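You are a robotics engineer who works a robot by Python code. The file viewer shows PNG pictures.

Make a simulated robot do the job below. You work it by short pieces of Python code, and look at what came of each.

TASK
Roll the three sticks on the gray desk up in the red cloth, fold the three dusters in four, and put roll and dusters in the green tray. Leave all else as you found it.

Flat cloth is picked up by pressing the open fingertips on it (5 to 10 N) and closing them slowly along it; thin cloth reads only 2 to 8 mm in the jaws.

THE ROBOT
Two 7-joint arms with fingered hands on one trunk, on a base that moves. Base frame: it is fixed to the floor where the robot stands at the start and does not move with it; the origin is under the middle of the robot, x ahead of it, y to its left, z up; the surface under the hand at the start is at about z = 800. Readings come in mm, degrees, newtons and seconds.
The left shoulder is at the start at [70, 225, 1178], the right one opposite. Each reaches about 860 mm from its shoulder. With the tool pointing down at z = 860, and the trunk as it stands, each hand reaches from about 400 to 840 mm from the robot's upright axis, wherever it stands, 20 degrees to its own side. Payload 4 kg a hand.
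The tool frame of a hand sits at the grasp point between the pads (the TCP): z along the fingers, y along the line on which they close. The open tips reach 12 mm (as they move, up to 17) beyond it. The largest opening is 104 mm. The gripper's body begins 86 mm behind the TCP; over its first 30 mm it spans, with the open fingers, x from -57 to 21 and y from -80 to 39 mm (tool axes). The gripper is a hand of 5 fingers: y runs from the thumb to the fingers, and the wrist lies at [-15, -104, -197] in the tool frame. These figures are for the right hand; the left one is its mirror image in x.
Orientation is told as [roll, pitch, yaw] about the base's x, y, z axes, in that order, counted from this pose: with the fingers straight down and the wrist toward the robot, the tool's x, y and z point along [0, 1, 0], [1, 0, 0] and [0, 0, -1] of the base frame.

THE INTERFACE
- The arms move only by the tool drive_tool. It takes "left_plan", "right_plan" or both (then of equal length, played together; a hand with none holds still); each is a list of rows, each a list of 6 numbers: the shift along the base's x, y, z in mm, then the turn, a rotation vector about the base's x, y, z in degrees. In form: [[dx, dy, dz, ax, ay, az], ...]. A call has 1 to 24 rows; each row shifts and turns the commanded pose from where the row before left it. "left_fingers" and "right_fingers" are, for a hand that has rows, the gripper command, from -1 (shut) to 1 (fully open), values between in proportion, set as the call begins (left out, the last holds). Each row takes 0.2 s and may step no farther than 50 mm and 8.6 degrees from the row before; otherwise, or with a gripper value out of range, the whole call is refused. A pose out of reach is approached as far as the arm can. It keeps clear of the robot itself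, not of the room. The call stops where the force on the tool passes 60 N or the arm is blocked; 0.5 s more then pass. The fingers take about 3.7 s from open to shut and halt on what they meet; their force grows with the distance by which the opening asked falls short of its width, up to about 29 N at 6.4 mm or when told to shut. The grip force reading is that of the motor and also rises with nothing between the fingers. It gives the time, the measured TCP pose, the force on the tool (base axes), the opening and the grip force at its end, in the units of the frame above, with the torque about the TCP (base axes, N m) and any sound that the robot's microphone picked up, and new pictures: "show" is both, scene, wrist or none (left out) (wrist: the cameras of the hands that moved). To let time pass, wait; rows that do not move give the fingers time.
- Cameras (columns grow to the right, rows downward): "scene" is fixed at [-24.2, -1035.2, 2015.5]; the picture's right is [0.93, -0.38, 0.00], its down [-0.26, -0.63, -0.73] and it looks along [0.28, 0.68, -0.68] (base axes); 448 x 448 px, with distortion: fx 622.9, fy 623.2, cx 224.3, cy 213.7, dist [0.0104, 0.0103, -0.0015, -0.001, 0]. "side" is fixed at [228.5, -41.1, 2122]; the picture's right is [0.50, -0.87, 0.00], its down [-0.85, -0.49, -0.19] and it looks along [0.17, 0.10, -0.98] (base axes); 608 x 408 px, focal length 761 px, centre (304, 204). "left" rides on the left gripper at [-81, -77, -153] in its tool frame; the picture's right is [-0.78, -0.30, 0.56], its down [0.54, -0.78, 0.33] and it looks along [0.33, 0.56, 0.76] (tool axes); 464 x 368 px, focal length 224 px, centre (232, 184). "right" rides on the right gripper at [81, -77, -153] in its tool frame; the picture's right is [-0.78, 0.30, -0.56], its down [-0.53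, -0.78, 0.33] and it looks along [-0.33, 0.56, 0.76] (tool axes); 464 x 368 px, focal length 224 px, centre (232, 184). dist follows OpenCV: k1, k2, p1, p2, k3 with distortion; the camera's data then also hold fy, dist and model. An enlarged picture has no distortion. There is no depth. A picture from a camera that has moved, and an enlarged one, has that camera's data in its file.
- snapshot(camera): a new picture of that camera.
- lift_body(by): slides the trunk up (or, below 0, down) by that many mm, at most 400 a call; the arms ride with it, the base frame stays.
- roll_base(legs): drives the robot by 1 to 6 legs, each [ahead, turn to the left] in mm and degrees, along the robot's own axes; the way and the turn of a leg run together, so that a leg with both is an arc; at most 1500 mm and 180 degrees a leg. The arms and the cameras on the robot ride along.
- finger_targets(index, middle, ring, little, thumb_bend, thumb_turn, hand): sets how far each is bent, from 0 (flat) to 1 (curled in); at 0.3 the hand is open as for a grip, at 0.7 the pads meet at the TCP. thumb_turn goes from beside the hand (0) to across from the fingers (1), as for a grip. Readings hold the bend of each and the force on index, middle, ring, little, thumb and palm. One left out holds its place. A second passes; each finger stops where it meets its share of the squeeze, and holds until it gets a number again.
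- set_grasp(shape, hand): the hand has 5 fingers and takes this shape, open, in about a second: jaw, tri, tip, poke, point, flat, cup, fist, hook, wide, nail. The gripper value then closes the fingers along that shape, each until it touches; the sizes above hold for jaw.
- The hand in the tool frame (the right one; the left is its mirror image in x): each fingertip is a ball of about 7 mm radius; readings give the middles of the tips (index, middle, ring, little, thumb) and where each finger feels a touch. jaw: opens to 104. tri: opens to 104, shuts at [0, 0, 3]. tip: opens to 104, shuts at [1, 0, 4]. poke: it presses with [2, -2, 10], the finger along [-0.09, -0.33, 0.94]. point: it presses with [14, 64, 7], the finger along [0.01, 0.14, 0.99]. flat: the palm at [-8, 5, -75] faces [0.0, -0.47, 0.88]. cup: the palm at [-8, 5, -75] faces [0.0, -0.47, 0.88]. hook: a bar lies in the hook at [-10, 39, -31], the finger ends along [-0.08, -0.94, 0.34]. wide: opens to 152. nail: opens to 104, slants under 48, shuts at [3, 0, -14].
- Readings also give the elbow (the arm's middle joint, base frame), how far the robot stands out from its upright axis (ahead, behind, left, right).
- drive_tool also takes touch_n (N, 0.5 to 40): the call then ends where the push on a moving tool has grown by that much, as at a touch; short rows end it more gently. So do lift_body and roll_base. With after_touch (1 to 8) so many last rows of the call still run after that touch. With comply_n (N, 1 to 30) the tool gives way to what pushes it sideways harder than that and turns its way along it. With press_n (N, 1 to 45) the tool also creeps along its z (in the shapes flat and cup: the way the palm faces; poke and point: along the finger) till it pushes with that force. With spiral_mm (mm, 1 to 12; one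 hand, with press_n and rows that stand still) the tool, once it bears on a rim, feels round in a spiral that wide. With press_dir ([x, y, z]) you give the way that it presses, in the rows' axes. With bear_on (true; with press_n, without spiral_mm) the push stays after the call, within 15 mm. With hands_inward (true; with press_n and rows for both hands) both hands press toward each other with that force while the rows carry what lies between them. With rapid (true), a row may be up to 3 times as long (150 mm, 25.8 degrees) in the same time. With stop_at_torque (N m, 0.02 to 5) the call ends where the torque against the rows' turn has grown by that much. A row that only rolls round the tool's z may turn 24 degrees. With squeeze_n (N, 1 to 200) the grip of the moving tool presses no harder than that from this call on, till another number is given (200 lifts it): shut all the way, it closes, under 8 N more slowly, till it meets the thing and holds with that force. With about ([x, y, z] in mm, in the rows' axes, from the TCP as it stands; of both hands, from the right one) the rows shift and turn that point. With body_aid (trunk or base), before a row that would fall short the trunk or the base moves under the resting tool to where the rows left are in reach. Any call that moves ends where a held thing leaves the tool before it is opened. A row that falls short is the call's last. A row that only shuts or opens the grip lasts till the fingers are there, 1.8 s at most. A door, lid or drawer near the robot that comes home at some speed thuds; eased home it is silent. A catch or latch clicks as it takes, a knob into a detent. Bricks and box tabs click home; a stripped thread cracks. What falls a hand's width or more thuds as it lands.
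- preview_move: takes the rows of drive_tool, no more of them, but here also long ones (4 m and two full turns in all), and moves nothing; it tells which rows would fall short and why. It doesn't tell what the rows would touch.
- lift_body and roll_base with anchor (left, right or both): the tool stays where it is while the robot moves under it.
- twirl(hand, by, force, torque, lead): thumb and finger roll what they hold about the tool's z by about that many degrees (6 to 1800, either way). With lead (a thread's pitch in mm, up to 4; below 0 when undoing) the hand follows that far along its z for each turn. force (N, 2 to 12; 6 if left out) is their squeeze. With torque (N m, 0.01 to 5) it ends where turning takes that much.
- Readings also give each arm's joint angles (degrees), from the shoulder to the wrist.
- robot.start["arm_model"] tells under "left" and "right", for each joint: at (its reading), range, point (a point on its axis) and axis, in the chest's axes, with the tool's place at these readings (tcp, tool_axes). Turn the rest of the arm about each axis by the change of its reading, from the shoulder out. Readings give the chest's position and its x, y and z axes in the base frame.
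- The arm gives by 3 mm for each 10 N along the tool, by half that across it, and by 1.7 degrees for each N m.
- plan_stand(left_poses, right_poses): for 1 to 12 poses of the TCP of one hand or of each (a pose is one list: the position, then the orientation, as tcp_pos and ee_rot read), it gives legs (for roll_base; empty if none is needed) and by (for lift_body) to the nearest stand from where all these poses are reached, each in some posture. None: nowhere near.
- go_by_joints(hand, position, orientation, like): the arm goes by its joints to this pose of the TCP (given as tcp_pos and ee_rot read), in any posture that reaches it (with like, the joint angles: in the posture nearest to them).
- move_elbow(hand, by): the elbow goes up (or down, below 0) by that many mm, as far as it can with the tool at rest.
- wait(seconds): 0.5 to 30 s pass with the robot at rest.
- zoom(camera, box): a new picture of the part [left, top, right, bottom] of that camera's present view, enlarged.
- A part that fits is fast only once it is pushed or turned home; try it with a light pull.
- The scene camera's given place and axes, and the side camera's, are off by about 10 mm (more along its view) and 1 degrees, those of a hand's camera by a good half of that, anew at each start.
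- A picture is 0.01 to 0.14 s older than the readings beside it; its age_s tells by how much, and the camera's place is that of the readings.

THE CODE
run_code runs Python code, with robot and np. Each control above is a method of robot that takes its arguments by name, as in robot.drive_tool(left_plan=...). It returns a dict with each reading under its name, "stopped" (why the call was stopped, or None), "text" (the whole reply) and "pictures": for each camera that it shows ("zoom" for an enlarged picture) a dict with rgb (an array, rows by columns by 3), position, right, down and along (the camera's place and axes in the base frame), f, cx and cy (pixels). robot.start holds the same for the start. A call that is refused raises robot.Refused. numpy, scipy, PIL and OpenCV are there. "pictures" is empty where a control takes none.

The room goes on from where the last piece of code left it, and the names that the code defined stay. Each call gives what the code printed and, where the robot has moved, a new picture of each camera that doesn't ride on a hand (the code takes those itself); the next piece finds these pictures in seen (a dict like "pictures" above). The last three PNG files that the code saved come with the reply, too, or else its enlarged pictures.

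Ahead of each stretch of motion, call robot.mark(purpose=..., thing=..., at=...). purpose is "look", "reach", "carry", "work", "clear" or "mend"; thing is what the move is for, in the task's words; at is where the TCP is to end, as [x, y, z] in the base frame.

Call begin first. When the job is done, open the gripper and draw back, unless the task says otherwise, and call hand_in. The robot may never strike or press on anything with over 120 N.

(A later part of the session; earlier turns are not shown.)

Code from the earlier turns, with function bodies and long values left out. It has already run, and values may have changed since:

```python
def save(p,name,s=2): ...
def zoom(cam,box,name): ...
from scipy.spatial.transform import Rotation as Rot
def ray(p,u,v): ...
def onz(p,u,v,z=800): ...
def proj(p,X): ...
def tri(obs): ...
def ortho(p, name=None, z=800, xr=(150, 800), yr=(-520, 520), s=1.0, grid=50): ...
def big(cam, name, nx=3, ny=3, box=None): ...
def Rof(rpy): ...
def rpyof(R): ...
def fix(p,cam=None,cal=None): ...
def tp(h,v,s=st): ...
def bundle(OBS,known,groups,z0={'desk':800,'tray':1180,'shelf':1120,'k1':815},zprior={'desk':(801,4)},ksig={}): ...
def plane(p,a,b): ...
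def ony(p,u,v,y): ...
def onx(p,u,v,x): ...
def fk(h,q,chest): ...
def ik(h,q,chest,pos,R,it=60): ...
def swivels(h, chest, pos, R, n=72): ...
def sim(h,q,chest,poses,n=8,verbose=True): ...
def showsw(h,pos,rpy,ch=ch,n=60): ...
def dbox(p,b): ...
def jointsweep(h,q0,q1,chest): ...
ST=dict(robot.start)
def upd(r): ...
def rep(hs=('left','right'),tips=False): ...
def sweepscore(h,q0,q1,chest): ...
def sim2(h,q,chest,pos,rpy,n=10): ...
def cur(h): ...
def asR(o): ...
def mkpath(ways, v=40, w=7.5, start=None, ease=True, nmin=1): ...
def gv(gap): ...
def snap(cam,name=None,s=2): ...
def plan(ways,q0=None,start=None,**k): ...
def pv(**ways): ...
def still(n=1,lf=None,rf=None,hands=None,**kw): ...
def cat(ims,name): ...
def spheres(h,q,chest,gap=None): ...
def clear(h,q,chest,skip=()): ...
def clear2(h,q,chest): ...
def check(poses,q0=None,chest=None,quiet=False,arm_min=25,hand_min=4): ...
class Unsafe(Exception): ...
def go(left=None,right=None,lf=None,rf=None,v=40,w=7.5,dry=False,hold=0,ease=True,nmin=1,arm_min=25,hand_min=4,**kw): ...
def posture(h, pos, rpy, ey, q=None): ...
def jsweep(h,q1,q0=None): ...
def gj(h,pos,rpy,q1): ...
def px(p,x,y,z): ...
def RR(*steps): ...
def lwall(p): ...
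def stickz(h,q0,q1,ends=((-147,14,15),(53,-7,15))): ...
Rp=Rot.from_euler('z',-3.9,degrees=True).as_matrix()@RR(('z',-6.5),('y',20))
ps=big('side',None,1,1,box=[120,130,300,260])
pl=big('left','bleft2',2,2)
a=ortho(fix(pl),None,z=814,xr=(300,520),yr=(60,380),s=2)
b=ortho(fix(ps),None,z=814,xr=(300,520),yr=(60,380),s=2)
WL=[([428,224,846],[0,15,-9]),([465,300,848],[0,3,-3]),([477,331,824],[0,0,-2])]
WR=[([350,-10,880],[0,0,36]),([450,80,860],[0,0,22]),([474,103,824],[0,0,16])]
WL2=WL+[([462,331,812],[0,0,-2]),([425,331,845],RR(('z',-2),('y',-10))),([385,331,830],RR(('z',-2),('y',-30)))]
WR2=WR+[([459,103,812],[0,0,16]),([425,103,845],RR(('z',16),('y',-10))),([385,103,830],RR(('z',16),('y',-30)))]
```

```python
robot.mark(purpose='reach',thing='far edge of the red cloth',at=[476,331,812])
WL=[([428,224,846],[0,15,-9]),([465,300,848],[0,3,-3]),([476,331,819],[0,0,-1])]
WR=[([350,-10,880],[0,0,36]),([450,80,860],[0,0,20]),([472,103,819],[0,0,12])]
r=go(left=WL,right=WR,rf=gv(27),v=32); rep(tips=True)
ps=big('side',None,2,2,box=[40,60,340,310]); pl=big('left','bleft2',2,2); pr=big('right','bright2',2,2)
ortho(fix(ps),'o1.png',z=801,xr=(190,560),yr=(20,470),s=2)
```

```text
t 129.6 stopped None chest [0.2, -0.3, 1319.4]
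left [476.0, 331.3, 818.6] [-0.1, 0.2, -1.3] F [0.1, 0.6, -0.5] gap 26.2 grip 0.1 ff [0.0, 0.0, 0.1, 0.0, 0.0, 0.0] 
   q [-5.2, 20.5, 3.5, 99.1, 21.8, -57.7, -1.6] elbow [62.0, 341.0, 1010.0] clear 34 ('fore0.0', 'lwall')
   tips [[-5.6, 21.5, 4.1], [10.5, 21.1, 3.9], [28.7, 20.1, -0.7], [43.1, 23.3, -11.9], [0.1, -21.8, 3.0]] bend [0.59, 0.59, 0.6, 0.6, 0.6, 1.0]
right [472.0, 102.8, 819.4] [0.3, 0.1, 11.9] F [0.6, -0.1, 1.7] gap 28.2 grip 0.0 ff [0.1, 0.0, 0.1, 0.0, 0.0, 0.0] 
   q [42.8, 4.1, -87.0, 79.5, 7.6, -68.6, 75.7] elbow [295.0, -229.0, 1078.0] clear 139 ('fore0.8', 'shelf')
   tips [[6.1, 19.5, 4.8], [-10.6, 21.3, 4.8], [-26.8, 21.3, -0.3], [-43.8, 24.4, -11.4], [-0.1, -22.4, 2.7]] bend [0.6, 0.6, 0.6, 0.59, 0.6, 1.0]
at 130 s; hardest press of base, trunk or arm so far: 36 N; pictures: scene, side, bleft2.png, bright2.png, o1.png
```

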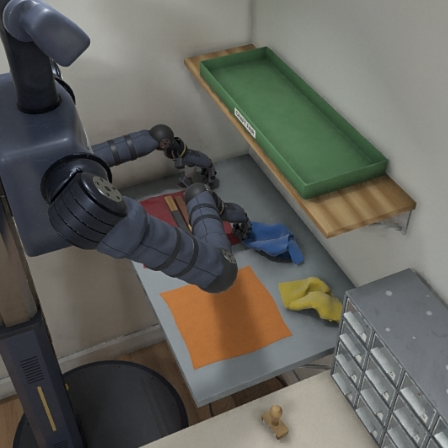

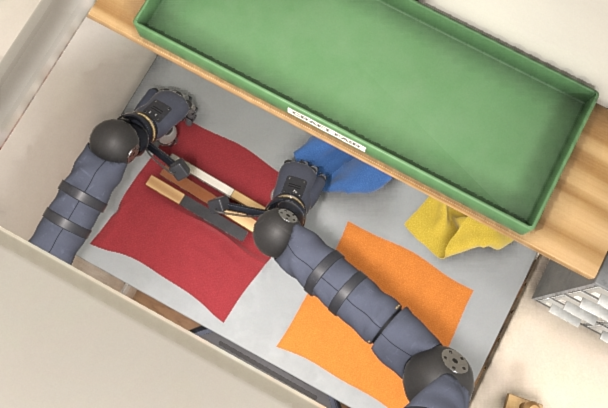

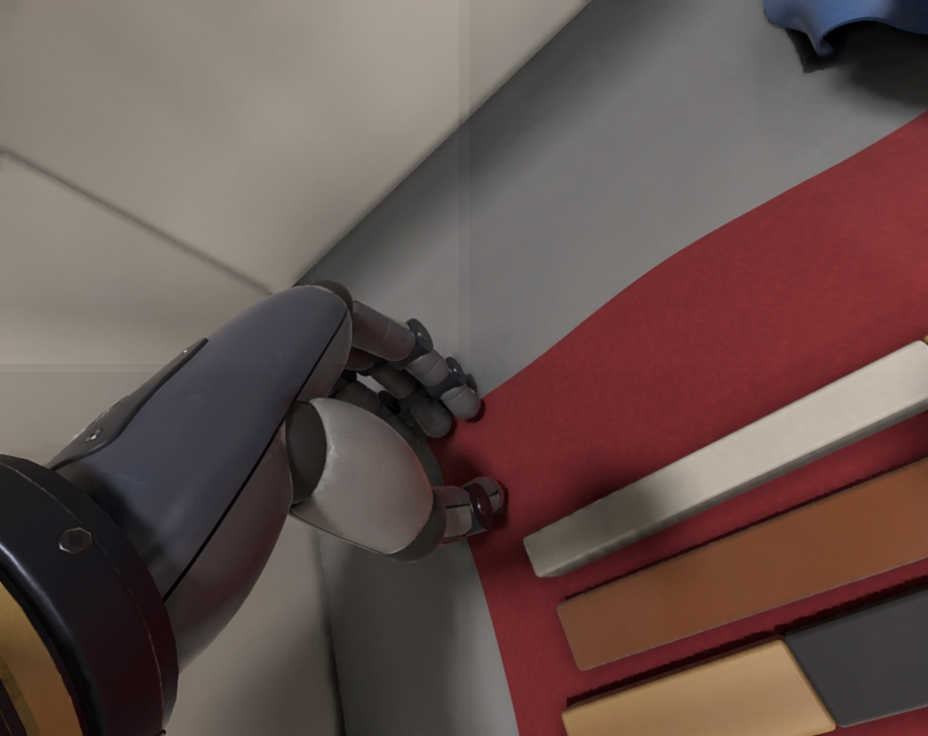

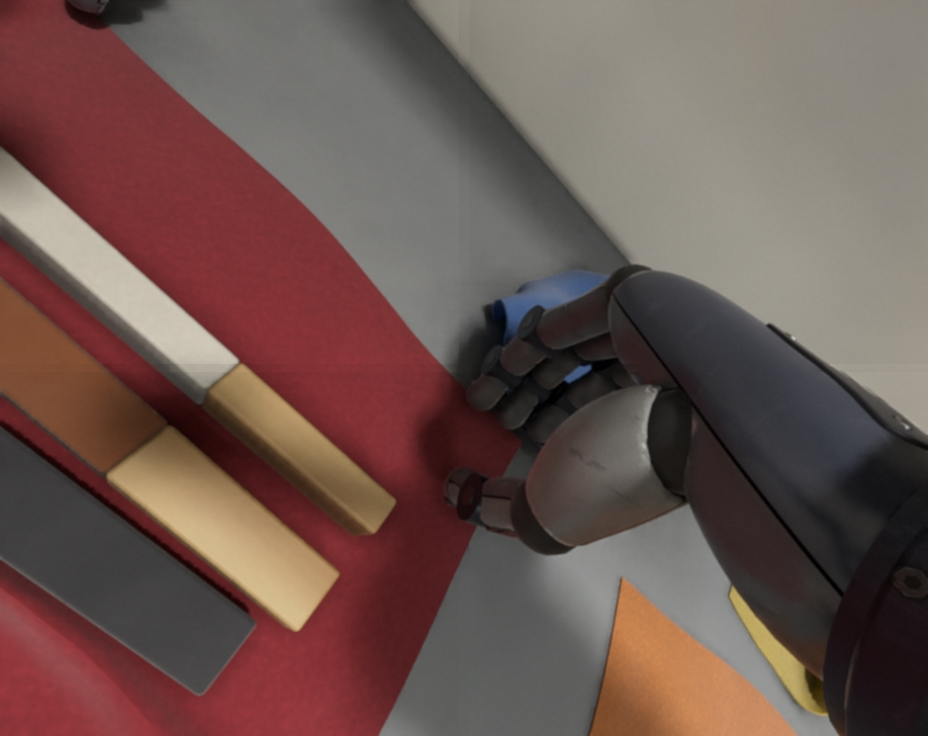

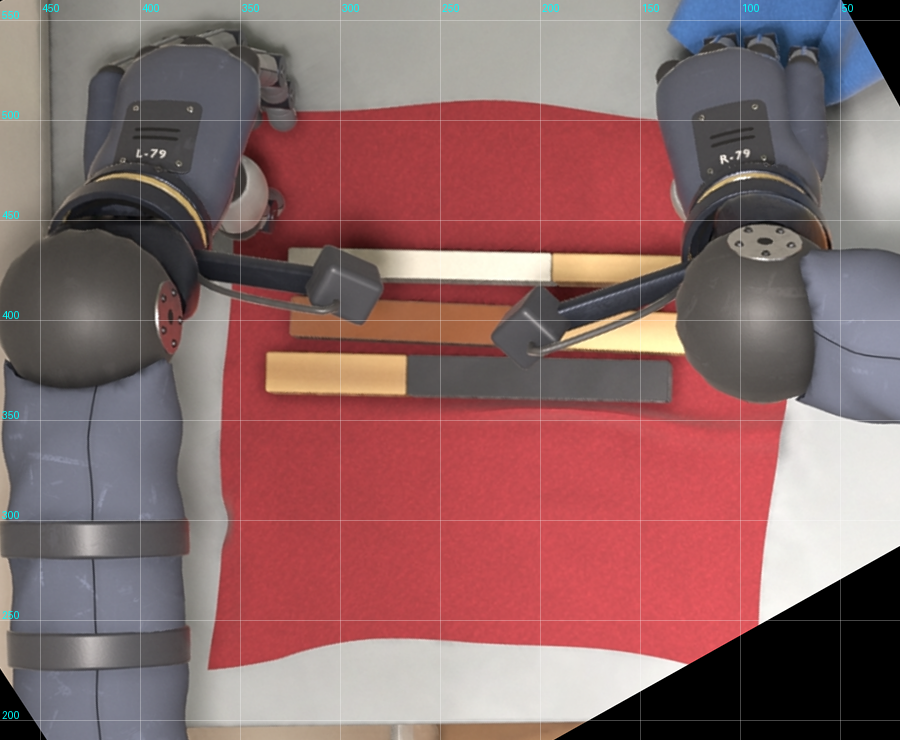

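```python
robot.mark(purpose='work',thing='pinch the red cloth edge',at=[464,331,811])
r=upd(robot.drive_tool(left_plan=[[0,0,-3,0,0,0],[0,0,-2.5,0,0,0],[0]*6],right_plan=[[0,0,-3,0,0,0],[0,0,-2.5,0,0,0],[0]*6],press_n=6)); rep(tips=True)
p0=snap('left'); 
rl=[[-2.2,0,0,0,0,0]]*5+[[0]*6]*3
rr=[[-2.15,-0.45,0,0,0,0]]*5+[[0]*6]*3
r=upd(robot.drive_tool(left_plan=rl,right_plan=rr,left_fingers=-1,right_fingers=-1,press_n=6,squeeze_n=20)); rep(tips=True); print(r.get('left_touch'),r.get('right_touch'))
ps=big('side',None,2,2,box=[40,60,340,310]); pl=big('left','bleft2',2,2); pr=big('right','bright2',2,2)
ortho(fix(ps),'o1.png',z=801,xr=(190,560),yr=(20,470),s=2)
```

```text
t 130.6 stopped None chest [-0.9, -0.6, 1319.5]
left [477.4, 331.2, 812.5] [-0.1, -0.2, -1.3] F [-0.9, 0.1, 8.4] gap 26.8 grip 0.0 ff [0.1, 0.0, 0.0, 0.0, 3.5, 0.1] 
   q [-5.0, 20.3, 3.3, 97.7, 21.9, -56.2, -2.0] elbow [63.0, 340.0, 1010.0] clear 36 ('fore0.0', 'lwall')
   tips [[-6.0, 20.5, 4.0], [10.5, 21.1, 3.9], [28.7, 20.1, -0.7], [43.1, 23.3, -11.9], [0.1, -21.8, 3.0]] bend [0.6, 0.6, 0.6, 0.6, 0.6, 1.0]
right [471.1, 102.7, 812.6] [0.0, -0.1, 11.9] F [0.0, -0.4, 2.1] gap 28.2 grip 0.0 ff [0.0, 0.0, 0.0, 0.1, 0.1, 0.0] 
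   q [42.3, 3.6, -87.3, 78.1, 6.7, -67.8, 76.0] elbow [293.0, -226.0, 1076.0] clear 144 ('fore0.5', 'shelf')
   tips [[6.1, 19.5, 4.8], [-10.6, 21.3, 4.8], [-26.8, 21.3, -0.3], [-43.8, 24.4, -11.4], [-0.1, -22.4, 2.7]] bend [0.6, 0.6, 0.6, 0.59, 0.6, 1.0]
t 132.7 stopped None chest [-1.5, -0.7, 1319.4]
left [466.5, 331.5, 813.2] [0.1, -0.4, -1.3] F [1.8, 0.5, 7.3] gap 0.0 grip 20.5 ff [0.0, 0.0, 0.0, 0.0, 0.1, 0.1] 
   q [-7.1, 20.4, 3.8, 99.6, 21.7, -56.0, -1.7] elbow [52.0, 341.0, 1010.0] clear 35 ('fore0.0', 'lwall')
   tips [[-7.8, 5.8, 4.8], [9.5, 2.2, 4.9], [28.3, 0.1, 0.6], [42.0, 2.0, -12.0], [-0.4, -4.7, 4.5]] bend [0.68, 0.71, 0.72, 0.72, 0.7, 1.0]
right [460.3, 101.3, 812.7] [0.0, -0.2, 12.0] F [-0.5, 0.9, 5.2] gap 0.0 grip 19.6 ff [0.1, 0.0, 0.0, 0.0, 0.1, 0.0] 
   q [41.4, 4.4, -87.6, 80.3, 5.8, -68.9, 76.6] elbow [289.0, -230.0, 1072.0] clear 152 ('fore0.5', 'shelf')
   tips [[6.1, 4.2, 4.8], [-11.1, 0.3, 4.4], [-27.6, 0.2, 0.9], [-42.7, 2.8, -11.8], [-0.1, -3.4, 3.6]] bend [0.7, 0.71, 0.72, 0.72, 0.7, 1.0]
None None
at 142 s; hardest press of base, trunk or arm so far: 36 N; pictures: scene, side, bleft2.png, bright2.png, o1.png
```

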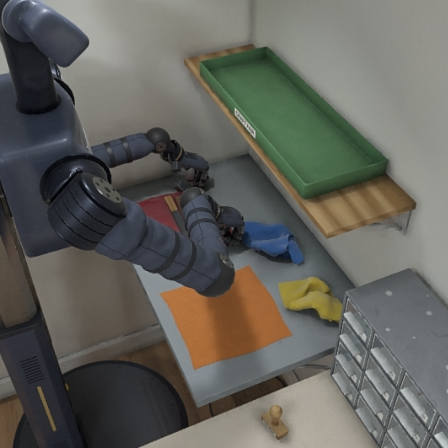

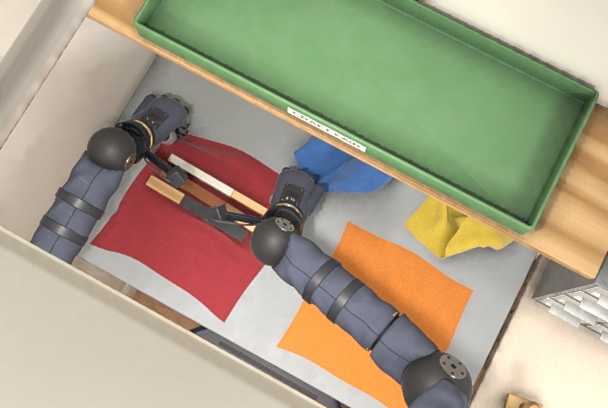

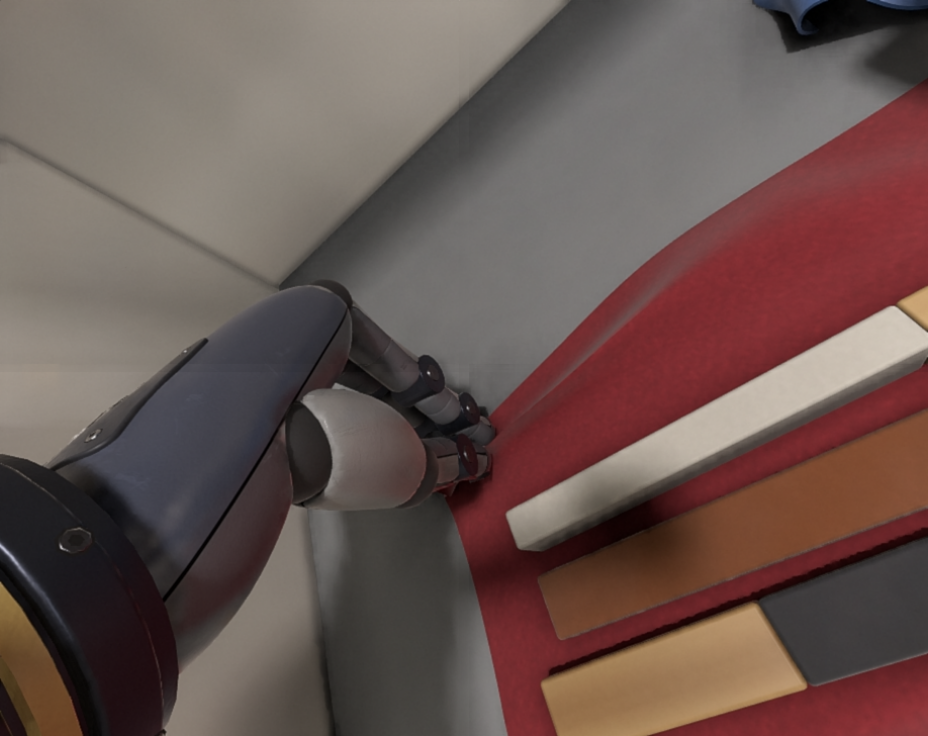

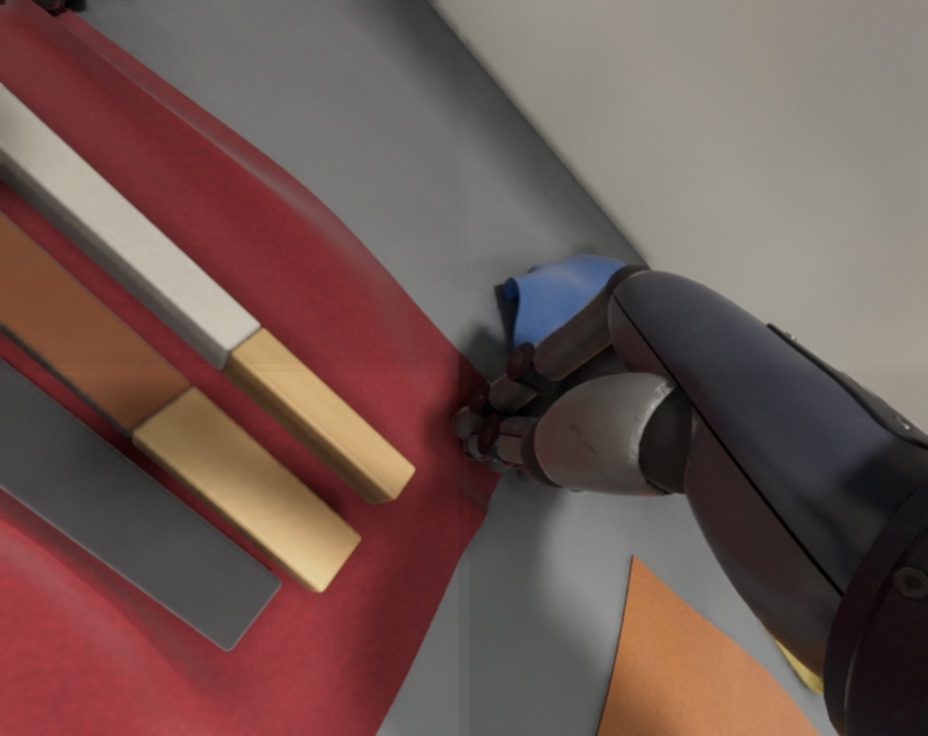

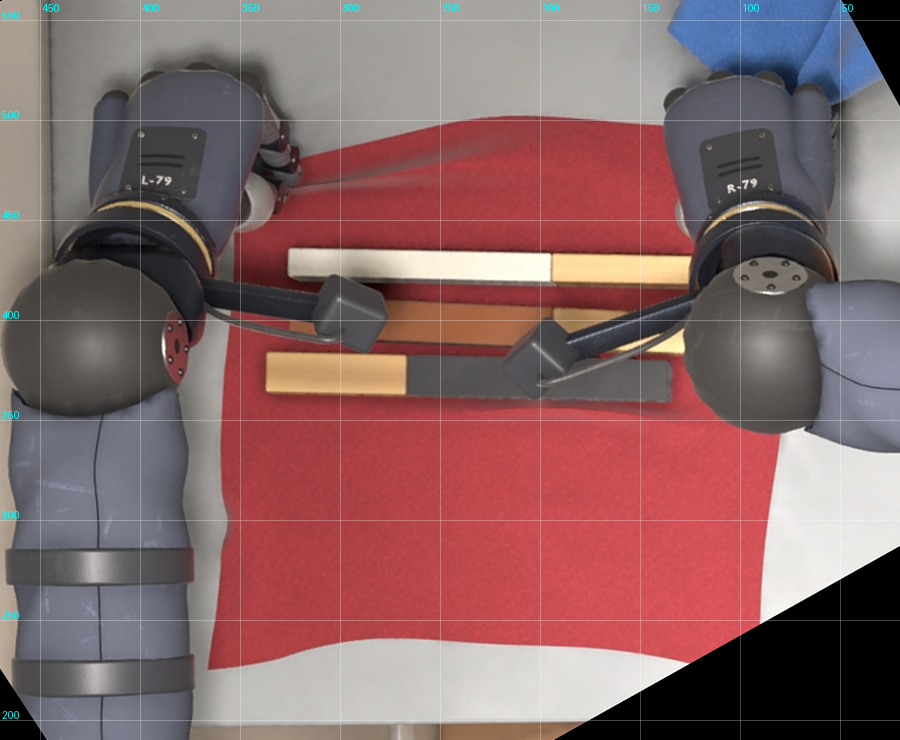

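```python
robot.mark(purpose='mend',thing='pinch the red cloth edge (right hand)',at=[460,102,811])
r=go(right=[([462,101.5,820],[0,0,12])],nmin=1,ease=False)
pr=big('right','bright1',1,1,box=[180,140,320,280]); save(pr,'bright1.png',2)
r=go(right=[([471,103,819],[0,0,10])],rf=gv(30),nmin=6,ease=False); rep(['right'],tips=True)
r=upd(robot.drive_tool(right_plan=[[0,0,-4,0,0,0],[0,0,-3.5,0,0,0],[0]*6,[0]*6,[0]*6],press_n=8)); rep(['right'],tips=True); print(r.get('right_touch'))
pr=big('right','bright2',1,1,box=[180,140,320,280]); save(pr,'bright2.png',2)
```

```text
t 145.3 stopped None chest [-0.8, -0.6, 1319.4]
right [470.8, 103.3, 818.9] [0.0, 0.3, 10.1] F [-0.9, -0.9, 1.0] gap 29.5 grip 0.2 ff [0.1, 0.0, 0.0, 0.0, 0.0, 0.1] 
   q [42.0, 3.2, -86.1, 78.8, 6.8, -70.0, 76.3] elbow [292.0, -224.0, 1075.0] clear 141 ('fore0.8', 'shelf')
   tips [[6.0, 22.2, 3.9], [-10.8, 21.3, 3.5], [-28.4, 21.8, 0.1], [-43.1, 23.6, -11.8], [0.2, -23.1, 2.8]] bend [0.58, 0.58, 0.58, 0.58, 0.58, 1.0]
t 146.8 stopped None chest [-1.6, -0.8, 1319.4]
right [471.6, 103.9, 812.5] [0.1, 0.2, 10.0] F [0.0, -2.3, 9.4] gap 28.3 grip 0.1 ff [0.0, 0.1, 0.0, 0.0, 1.0, 0.0] 
   q [41.5, 2.8, -86.1, 77.2, 6.2, -68.8, 76.4] elbow [290.0, -221.0, 1073.0] clear 146 ('fore0.8', 'shelf')
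   tips [[6.0, 22.2, 3.9], [-10.4, 23.0, 3.7], [-28.4, 21.8, 0.1], [-43.1, 23.6, -11.8], [-0.1, -22.1, 2.5]] bend [0.59, 0.58, 0.58, 0.58, 0.6, 1.0]
[None, None, None, None, [2.6, -26.2, 11.8]]
at 147 s; hardest press of base, trunk or arm so far: 36 N; pictures: scene, side, bright1.png, bright2.png
```

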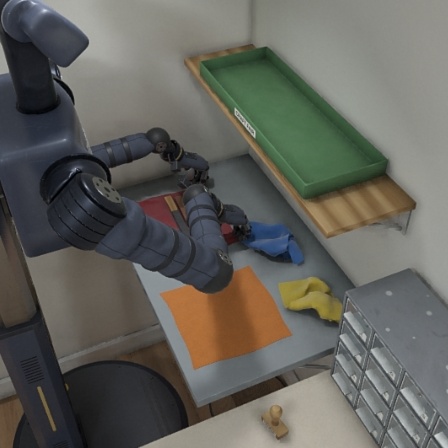

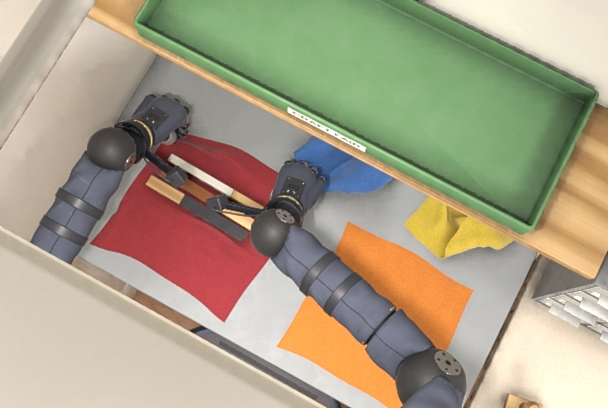

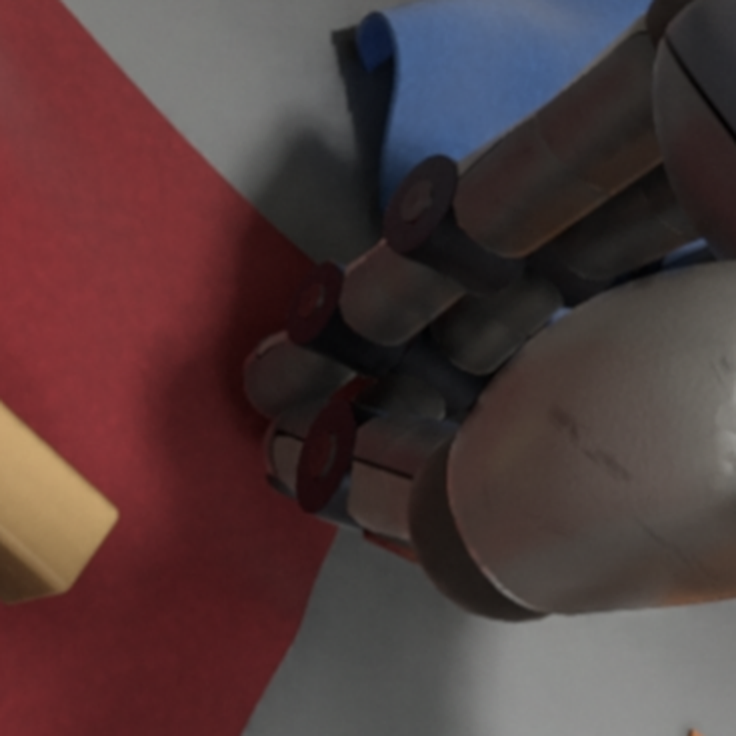

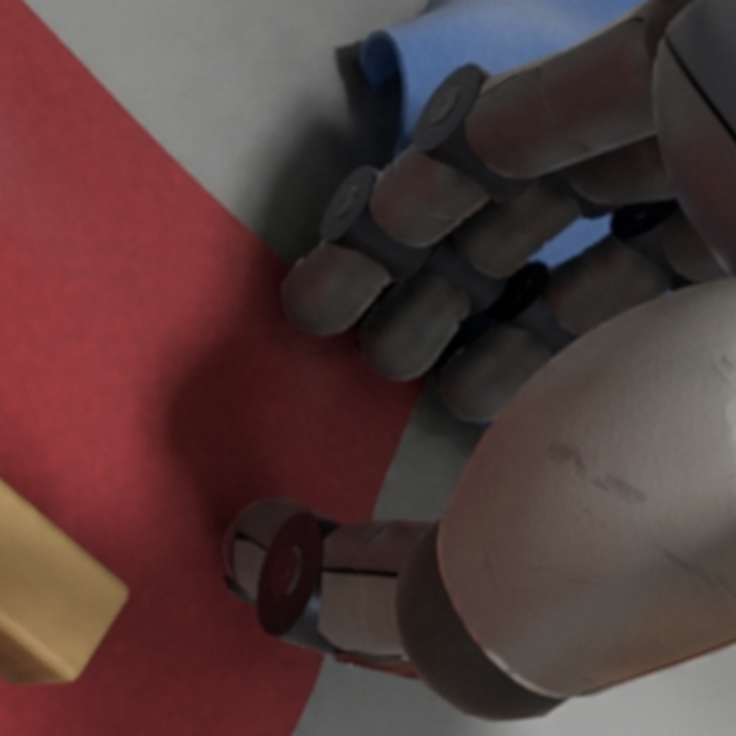

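```python
r=upd(robot.drive_tool(right_plan=[[0,0,0,-0.26,1.5,0],[0]*6],press_n=9)); rep(['right'],tips=True); print(r.get('right_touch'))
rr=[[-1.8,-0.3,0,0,0,0]]*5+[[0]*6]*3
r=upd(robot.drive_tool(right_plan=rr,right_fingers=-1,press_n=9,squeeze_n=20)); rep(tips=True); print(r.get('left_touch'),r.get('right_touch'))
pr=big('right','bright2',1,1,box=[100,100,340,290]); save(pr,'bright2.png',2)
pl=big('left','bleft2',1,1,box=[160,80,464,320]); save(pl,'bleft2.png',2)
```

```text
t 147.4 stopped None chest [-1.5, -0.8, 1319.4]
right [472.1, 104.3, 812.5] [0.2, 1.3, 10.0] F [1.5, -2.7, 8.8] gap 30.0 grip 0.1 ff [0.6, 0.1, 0.0, 0.1, 0.0, 0.1] 
   q [41.8, 2.6, -85.6, 76.7, 7.7, -68.8, 75.4] elbow [291.0, -220.0, 1074.0] clear 142 ('fore0.8', 'shelf')
   tips [[6.0, 22.2, 3.9], [-11.3, 21.5, 3.1], [-28.4, 21.8, 0.1], [-43.1, 23.6, -11.8], [0.5, -23.0, 3.2]] bend [0.59, 0.59, 0.58, 0.58, 0.59, 1.0]
[[8.8, 21.4, 11.8], None, None, None, None]
t 149.6 stopped None chest [-1.6, -0.2, 1319.4]
left [466.4, 331.5, 813.2] [0.1, -0.4, -1.3] F [2.5, -0.2, 6.7] gap 0.0 grip 20.7 ff [0.0, 0.0, 0.1, 0.0, 0.1, 0.0] 
   q [-7.1, 20.3, 3.8, 99.7, 21.6, -56.0, -1.7] elbow [52.0, 341.0, 1010.0] clear 35 ('fore0.0', 'lwall')
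   tips [[-7.8, 5.8, 4.8], [9.5, 2.2, 4.9], [28.3, 0.1, 0.6], [42.0, 2.0, -12.0], [-0.4, -4.7, 4.5]] bend [0.68, 0.71, 0.72, 0.72, 0.7, 1.0]
right [461.5, 104.4, 812.8] [0.4, 1.5, 10.2] F [-0.2, 0.4, 9.0] gap 0.0 grip 20.2 ff [0.1, 0.0, 0.0, 0.0, 0.0, 0.1] 
   q [41.0, 3.2, -85.8, 78.7, 7.1, -69.9, 76.0] elbow [288.0, -223.0, 1071.0] clear 148 ('fore0.8', 'shelf')
   tips [[5.8, 5.3, 5.6], [-12.2, 1.2, 3.8], [-27.5, -0.3, -0.1], [-40.8, 1.8, -12.9], [-1.5, -3.8, 2.7]] bend [0.68, 0.71, 0.72, 0.72, 0.7, 1.0]
None None
at 150 s; hardest press of base, trunk or arm so far: 36 N; pictures: scene, side, bright2.png, bleft2.png
```

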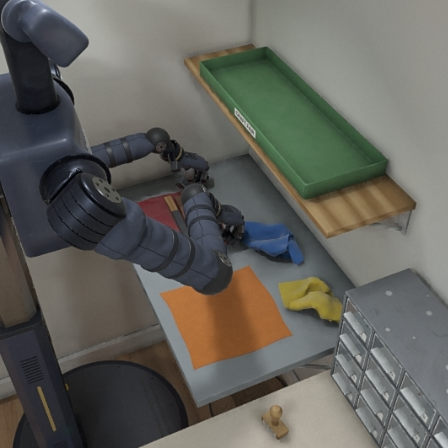

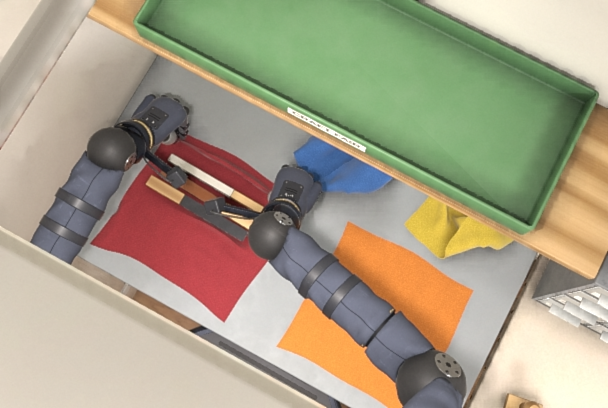

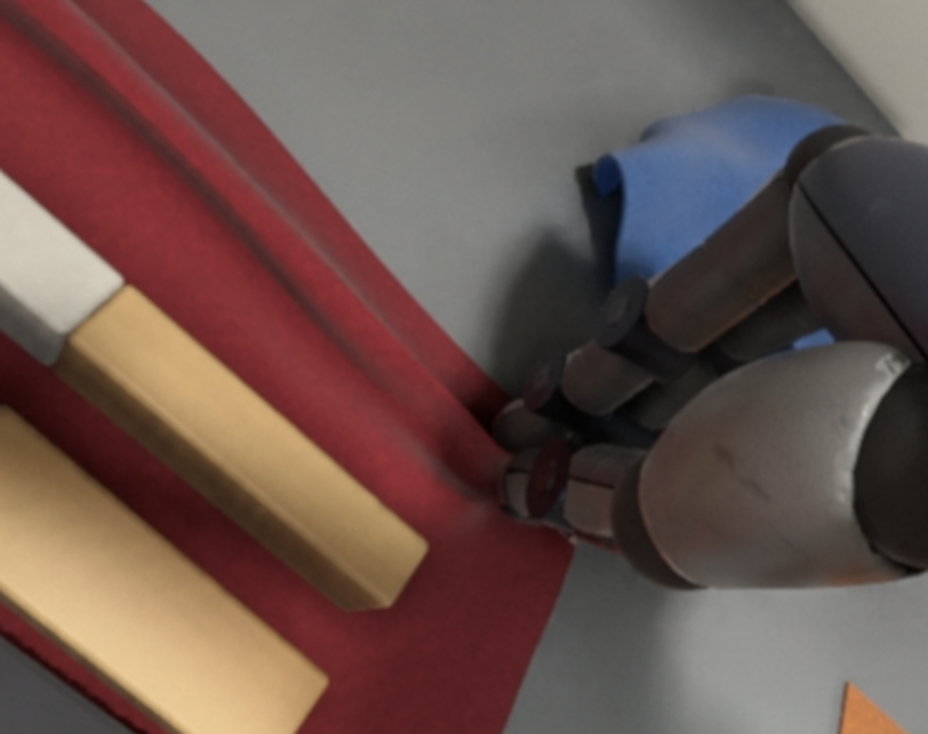

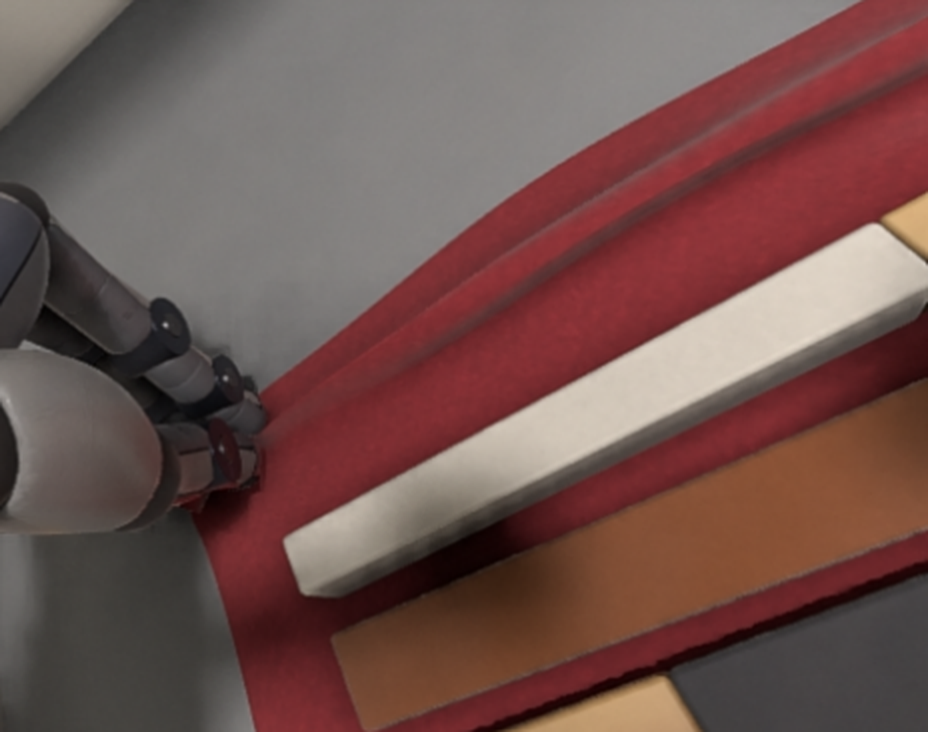

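```python
robot.mark(purpose='work',thing='roll the red cloth over the sticks',at=[395,331,835])
rl=[[-1,0,6,0,0,0],[-3,0,10,0,0,0],[-5,0,10,0,0,0]]
r=upd(robot.drive_tool(left_plan=rl,right_plan=rl)); rep(tips=True)
pr=big('right','bright2',1,1,box=[100,100,340,290]); save(pr,'bright2.png',2)
pl=big('left','bleft2',1,1,box=[160,80,464,320]); save(pl,'bleft2.png',2)
```

```text
t 151.4 stopped None chest [0.0, 0.1, 1319.3]
left [456.5, 331.1, 834.4] [-0.1, 0.1, -1.3] F [0.8, -1.0, -1.6] gap 0.0 grip 19.8 ff [0.0, 0.1, 0.0, 0.0, 0.0, 0.0] 
   q [-8.8, 21.3, 4.9, 105.0, 22.2, -59.9, -0.3] elbow [43.0, 346.0, 1013.0] clear 29 ('fore0.0', 'lwall')
   tips [[-7.8, 5.8, 4.8], [9.5, 2.2, 4.9], [28.3, 0.1, 0.6], [42.0, 2.0, -12.0], [-0.4, -4.7, 4.5]] bend [0.68, 0.71, 0.72, 0.72, 0.7, 1.0]
right [453.0, 102.3, 834.2] [0.1, 1.8, 10.0] F [0.8, 0.0, -0.6] gap 0.0 grip 19.5 ff [0.0, 0.1, 0.0, 0.0, 0.1, 0.0] 
   q [41.4, 4.4, -84.9, 84.3, 7.8, -74.7, 75.4] elbow [290.0, -231.0, 1072.0] clear 138 ('hand14', 'shelf')
   tips [[6.4, 6.0, 3.6], [-11.2, 1.9, 5.2], [-27.5, -0.3, -0.1], [-40.8, 1.8, -12.9], [0.4, -3.4, 3.2]] bend [0.67, 0.71, 0.72, 0.72, 0.7, 1.0]
at 152 s; hardest press of base, trunk or arm so far: 36 N; pictures: scene, side, bright2.png, bleft2.png
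```

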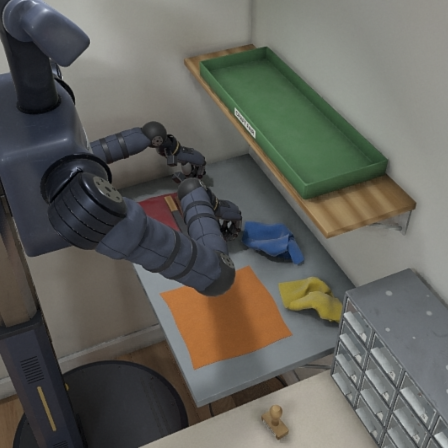

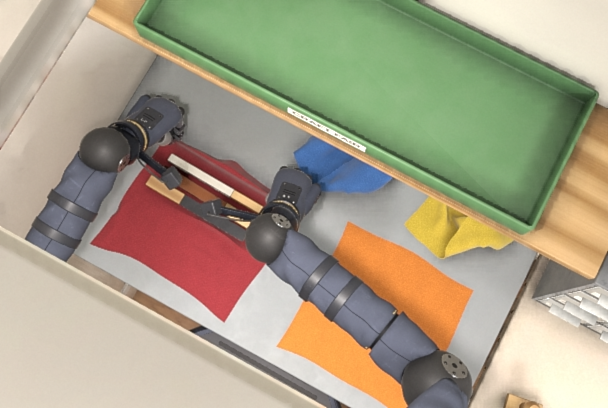

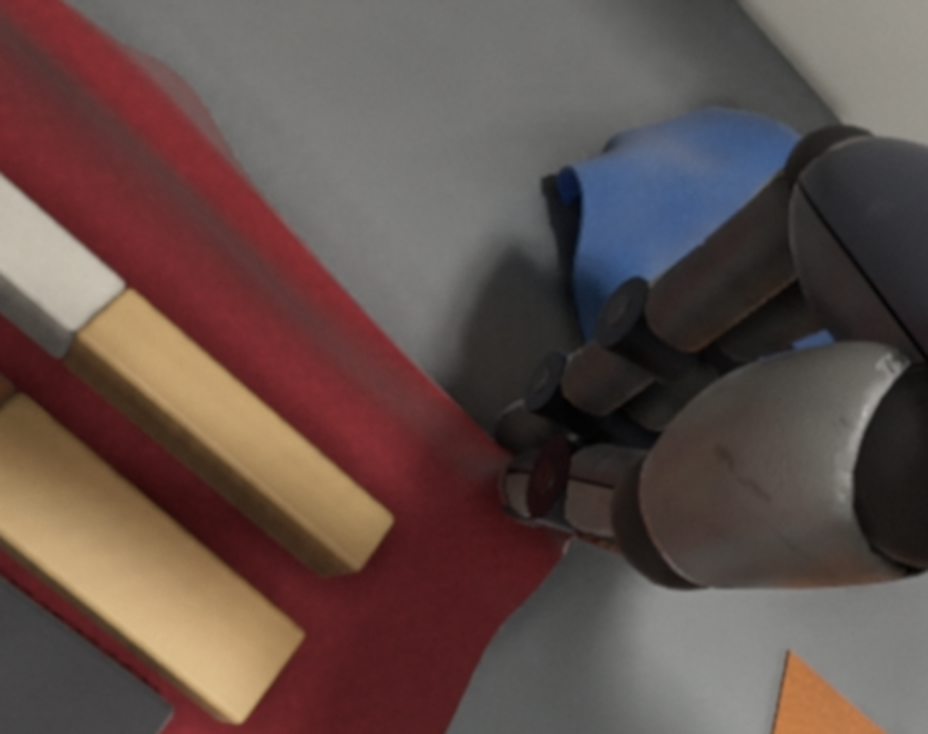

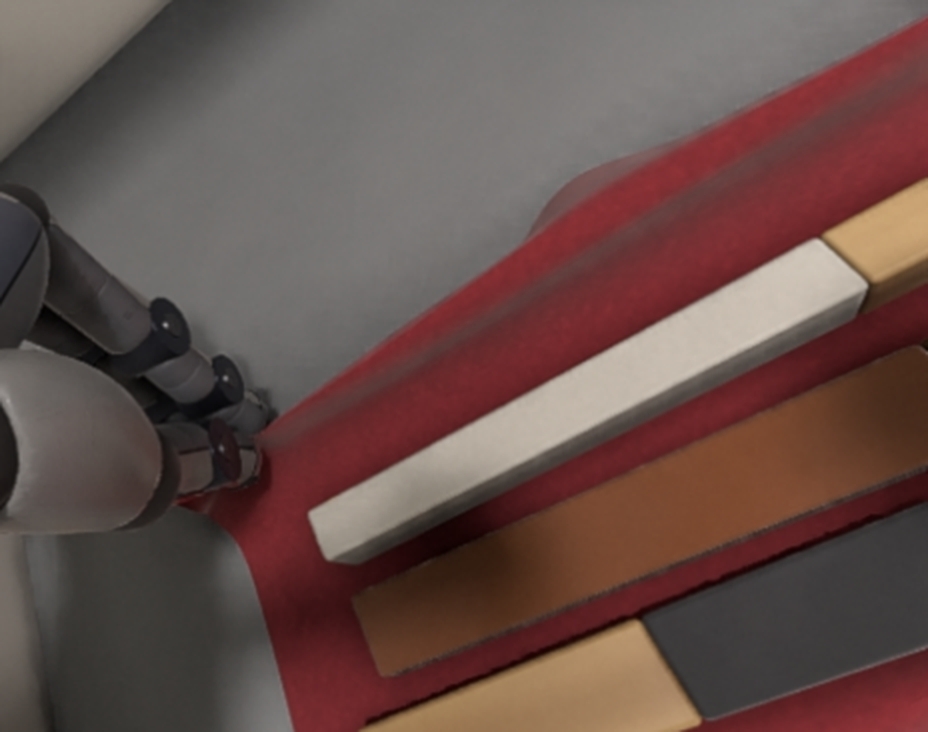

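```python
WL=[([434,332,843],RR(('z',0),('y',-8))),([408,332,841],RR(('z',1),('y',-18))),([386,332,833],RR(('z',1),('y',-28)))]
WR=[([431,102,843],RR(('z',10),('y',-8))),([405,102,841],RR(('z',10),('y',-18))),([383,102,833],RR(('z',10),('y',-28)))]
r=go(left=WL,right=WR,v=12,w=5); rep(tips=True)
pr=big('right','bright2',1,1,box=[0,40,340,310]); save(pr,'bright2.png',2)
pl=big('left','bleft2',1,1,box=[130,40,464,320]); save(pl,'bleft2.png',2)
ps=big('side',None,1,1,box=[100,110,320,300]); ortho(fix(ps),'o1.png',z=812,xr=(280,520),yr=(40,400),s=2.5)
```

```text
t 153.7 stopped None chest [0.4, 0.0, 1320.0]
left [385.5, 332.4, 833.2] [-0.4, -28.0, 1.5] F [2.0, -0.9, -0.7] gap 0.0 grip 20.4 ff [0.0, 0.1, 0.0, 0.0, 0.0, 0.0] 
   q [-35.3, 17.3, 8.7, 109.5, 25.2, -10.9, -5.4] elbow [-95.0, 326.0, 1052.0] clear 47 ('fore0.8', 'lwall')
   tips [[-7.8, 5.8, 4.8], [9.5, 2.2, 4.9], [28.3, 0.1, 0.6], [42.0, 2.0, -12.0], [-0.4, -4.7, 4.5]] bend [0.68, 0.71, 0.72, 0.72, 0.7, 1.0]
right [383.6, 102.1, 833.2] [-5.4, -27.6, 11.5] F [-1.3, 1.2, 3.0] gap 0.0 grip 20.2 ff [0.1, 0.0, 0.0, 0.0, 0.1, 0.0] 
   q [31.8, 4.2, -103.6, 89.4, -34.4, -87.5, 95.8] elbow [240.0, -230.0, 1037.0] clear 217 ('fore0.0', 'shelf')
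   tips [[4.8, 4.2, 5.9], [-11.2, 1.9, 5.2], [-27.5, -0.3, -0.1], [-40.8, 1.8, -12.9], [0.2, -4.7, 4.0]] bend [0.67, 0.71, 0.72, 0.72, 0.7, 1.0]
at 154 s; hardest press of base, trunk or arm so far: 36 N; pictures: scene, side, bright2.png, bleft2.png, o1.png
```

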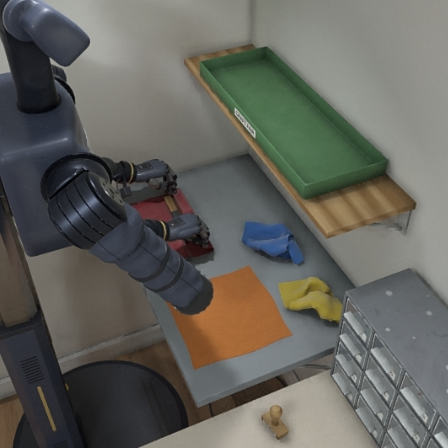

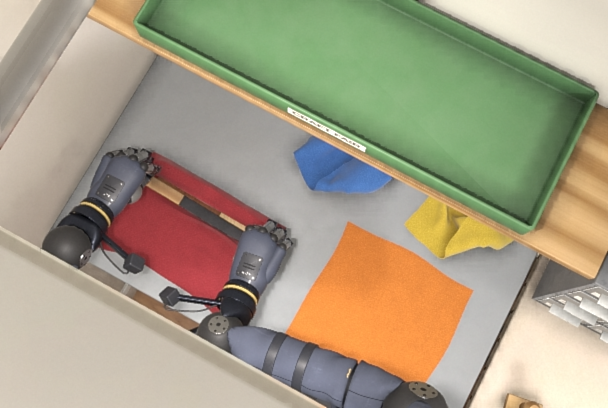

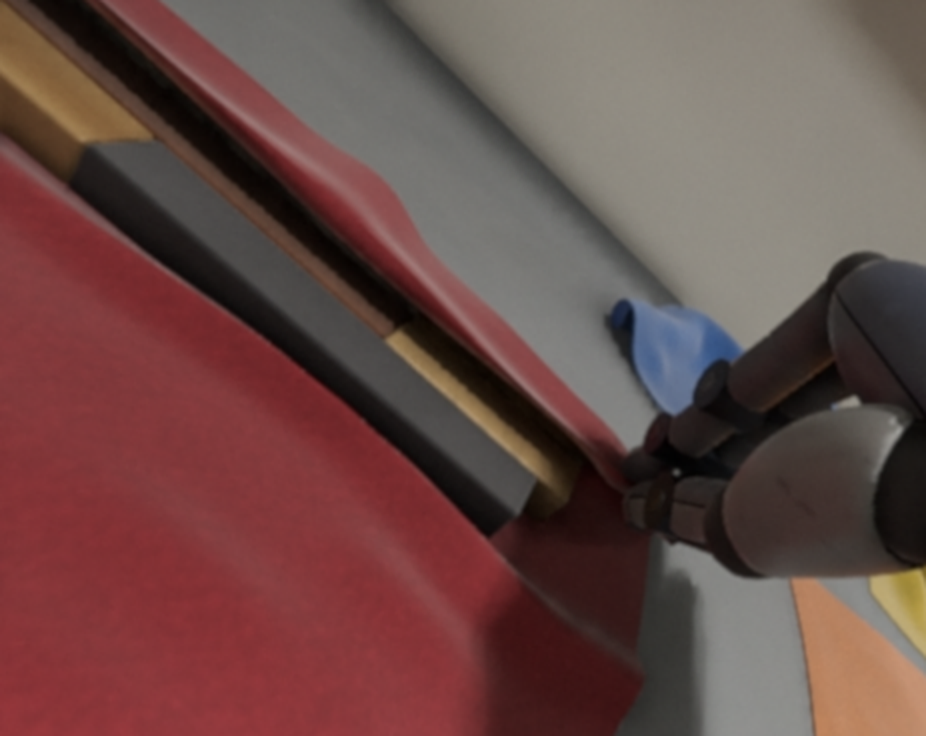

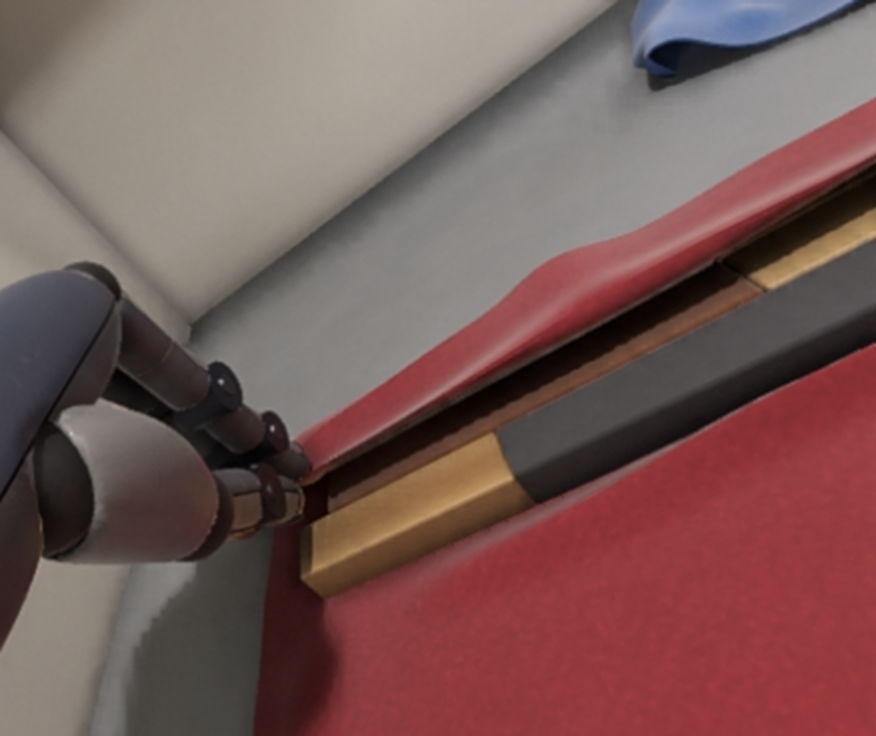

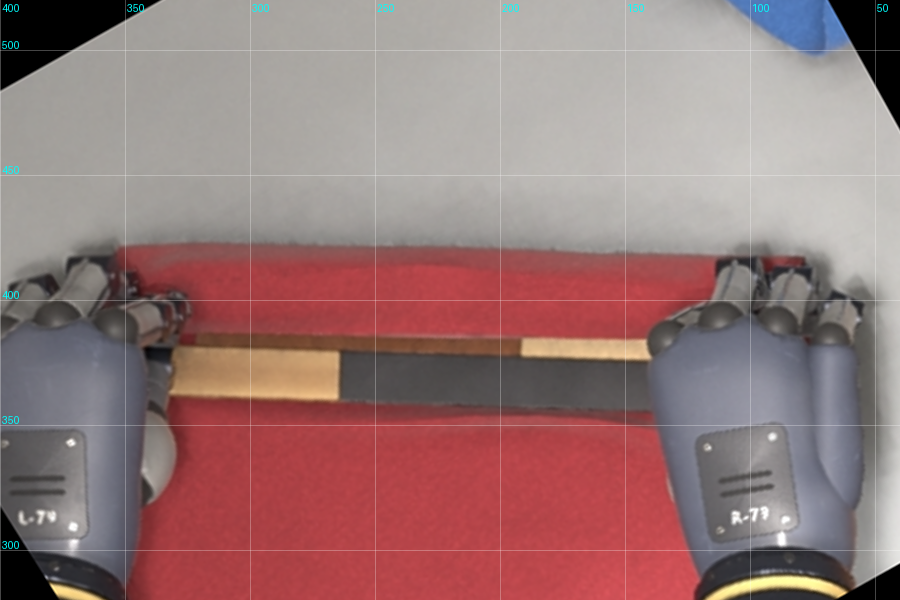

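```python
robot.mark(purpose='clear',thing='red cloth flap',at=[350,334,850])
rl=[[0,0,1,0,0,0],[0,0,1,0,0,0],[0,0,1,0,0,0],[0]*6]
r=upd(robot.drive_tool(left_plan=rl,right_plan=rl,left_fingers=gv(24),right_fingers=gv(24))); rep(tips=True)
def look3(zs=812,xr=(280,520),yr=(40,400),s=2.5,box=[100,110,320,300]):
    global pr,pl,ps
    pr=big('right','bright2',1,1,box=[0,40,340,310]); save(pr,'bright2.png',2)
    pl=big('left','bleft2',1,1,box=[130,40,464,320]); save(pl,'bleft2.png',2)
    ps=big('side',None,1,1,box=box); ortho(fix(ps),'o1.png',z=zs,xr=xr,yr=yr,s=s)
look3()
```

```text
t 154.9 stopped None chest [0.0, 0.2, 1320.0]
left [385.8, 332.9, 836.3] [-0.4, -28.0, 1.4] F [1.2, 0.5, -1.0] gap 25.8 grip 0.1 ff [0.0, 0.1, 0.0, 0.1, 0.4, 0.1] 
   q [-35.4, 17.2, 9.0, 110.1, 25.1, -11.5, -5.3] elbow [-96.0, 326.0, 1052.0] clear 47 ('fore0.8', 'lwall')
   tips [[-6.2, 19.2, 3.7], [11.8, 19.8, 4.2], [27.5, 20.0, -0.7], [42.1, 20.5, -13.5], [0.2, -19.8, 2.6]] bend [0.61, 0.61, 0.61, 0.61, 0.6, 1.0]
right [383.8, 102.0, 835.6] [-5.5, -27.6, 11.5] F [-1.7, -0.8, 2.6] gap 23.6 grip 0.1 ff [0.0, 0.1, 0.0, 0.0, 0.0, 0.0] 
   q [31.9, 4.2, -103.4, 89.9, -34.1, -87.8, 95.4] elbow [241.0, -230.0, 1037.0] clear 216 ('fore0.0', 'shelf')
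   tips [[6.2, 19.9, 4.5], [-11.1, 20.0, 3.9], [-27.1, 19.8, -0.3], [-43.4, 20.9, -12.3], [0.0, -20.0, 3.4]] bend [0.6, 0.6, 0.61, 0.61, 0.61, 1.0]
at 155 s; hardest press of base, trunk or arm so far: 36 N; pictures: scene, side, bright2.png, bleft2.png, o1.png
```

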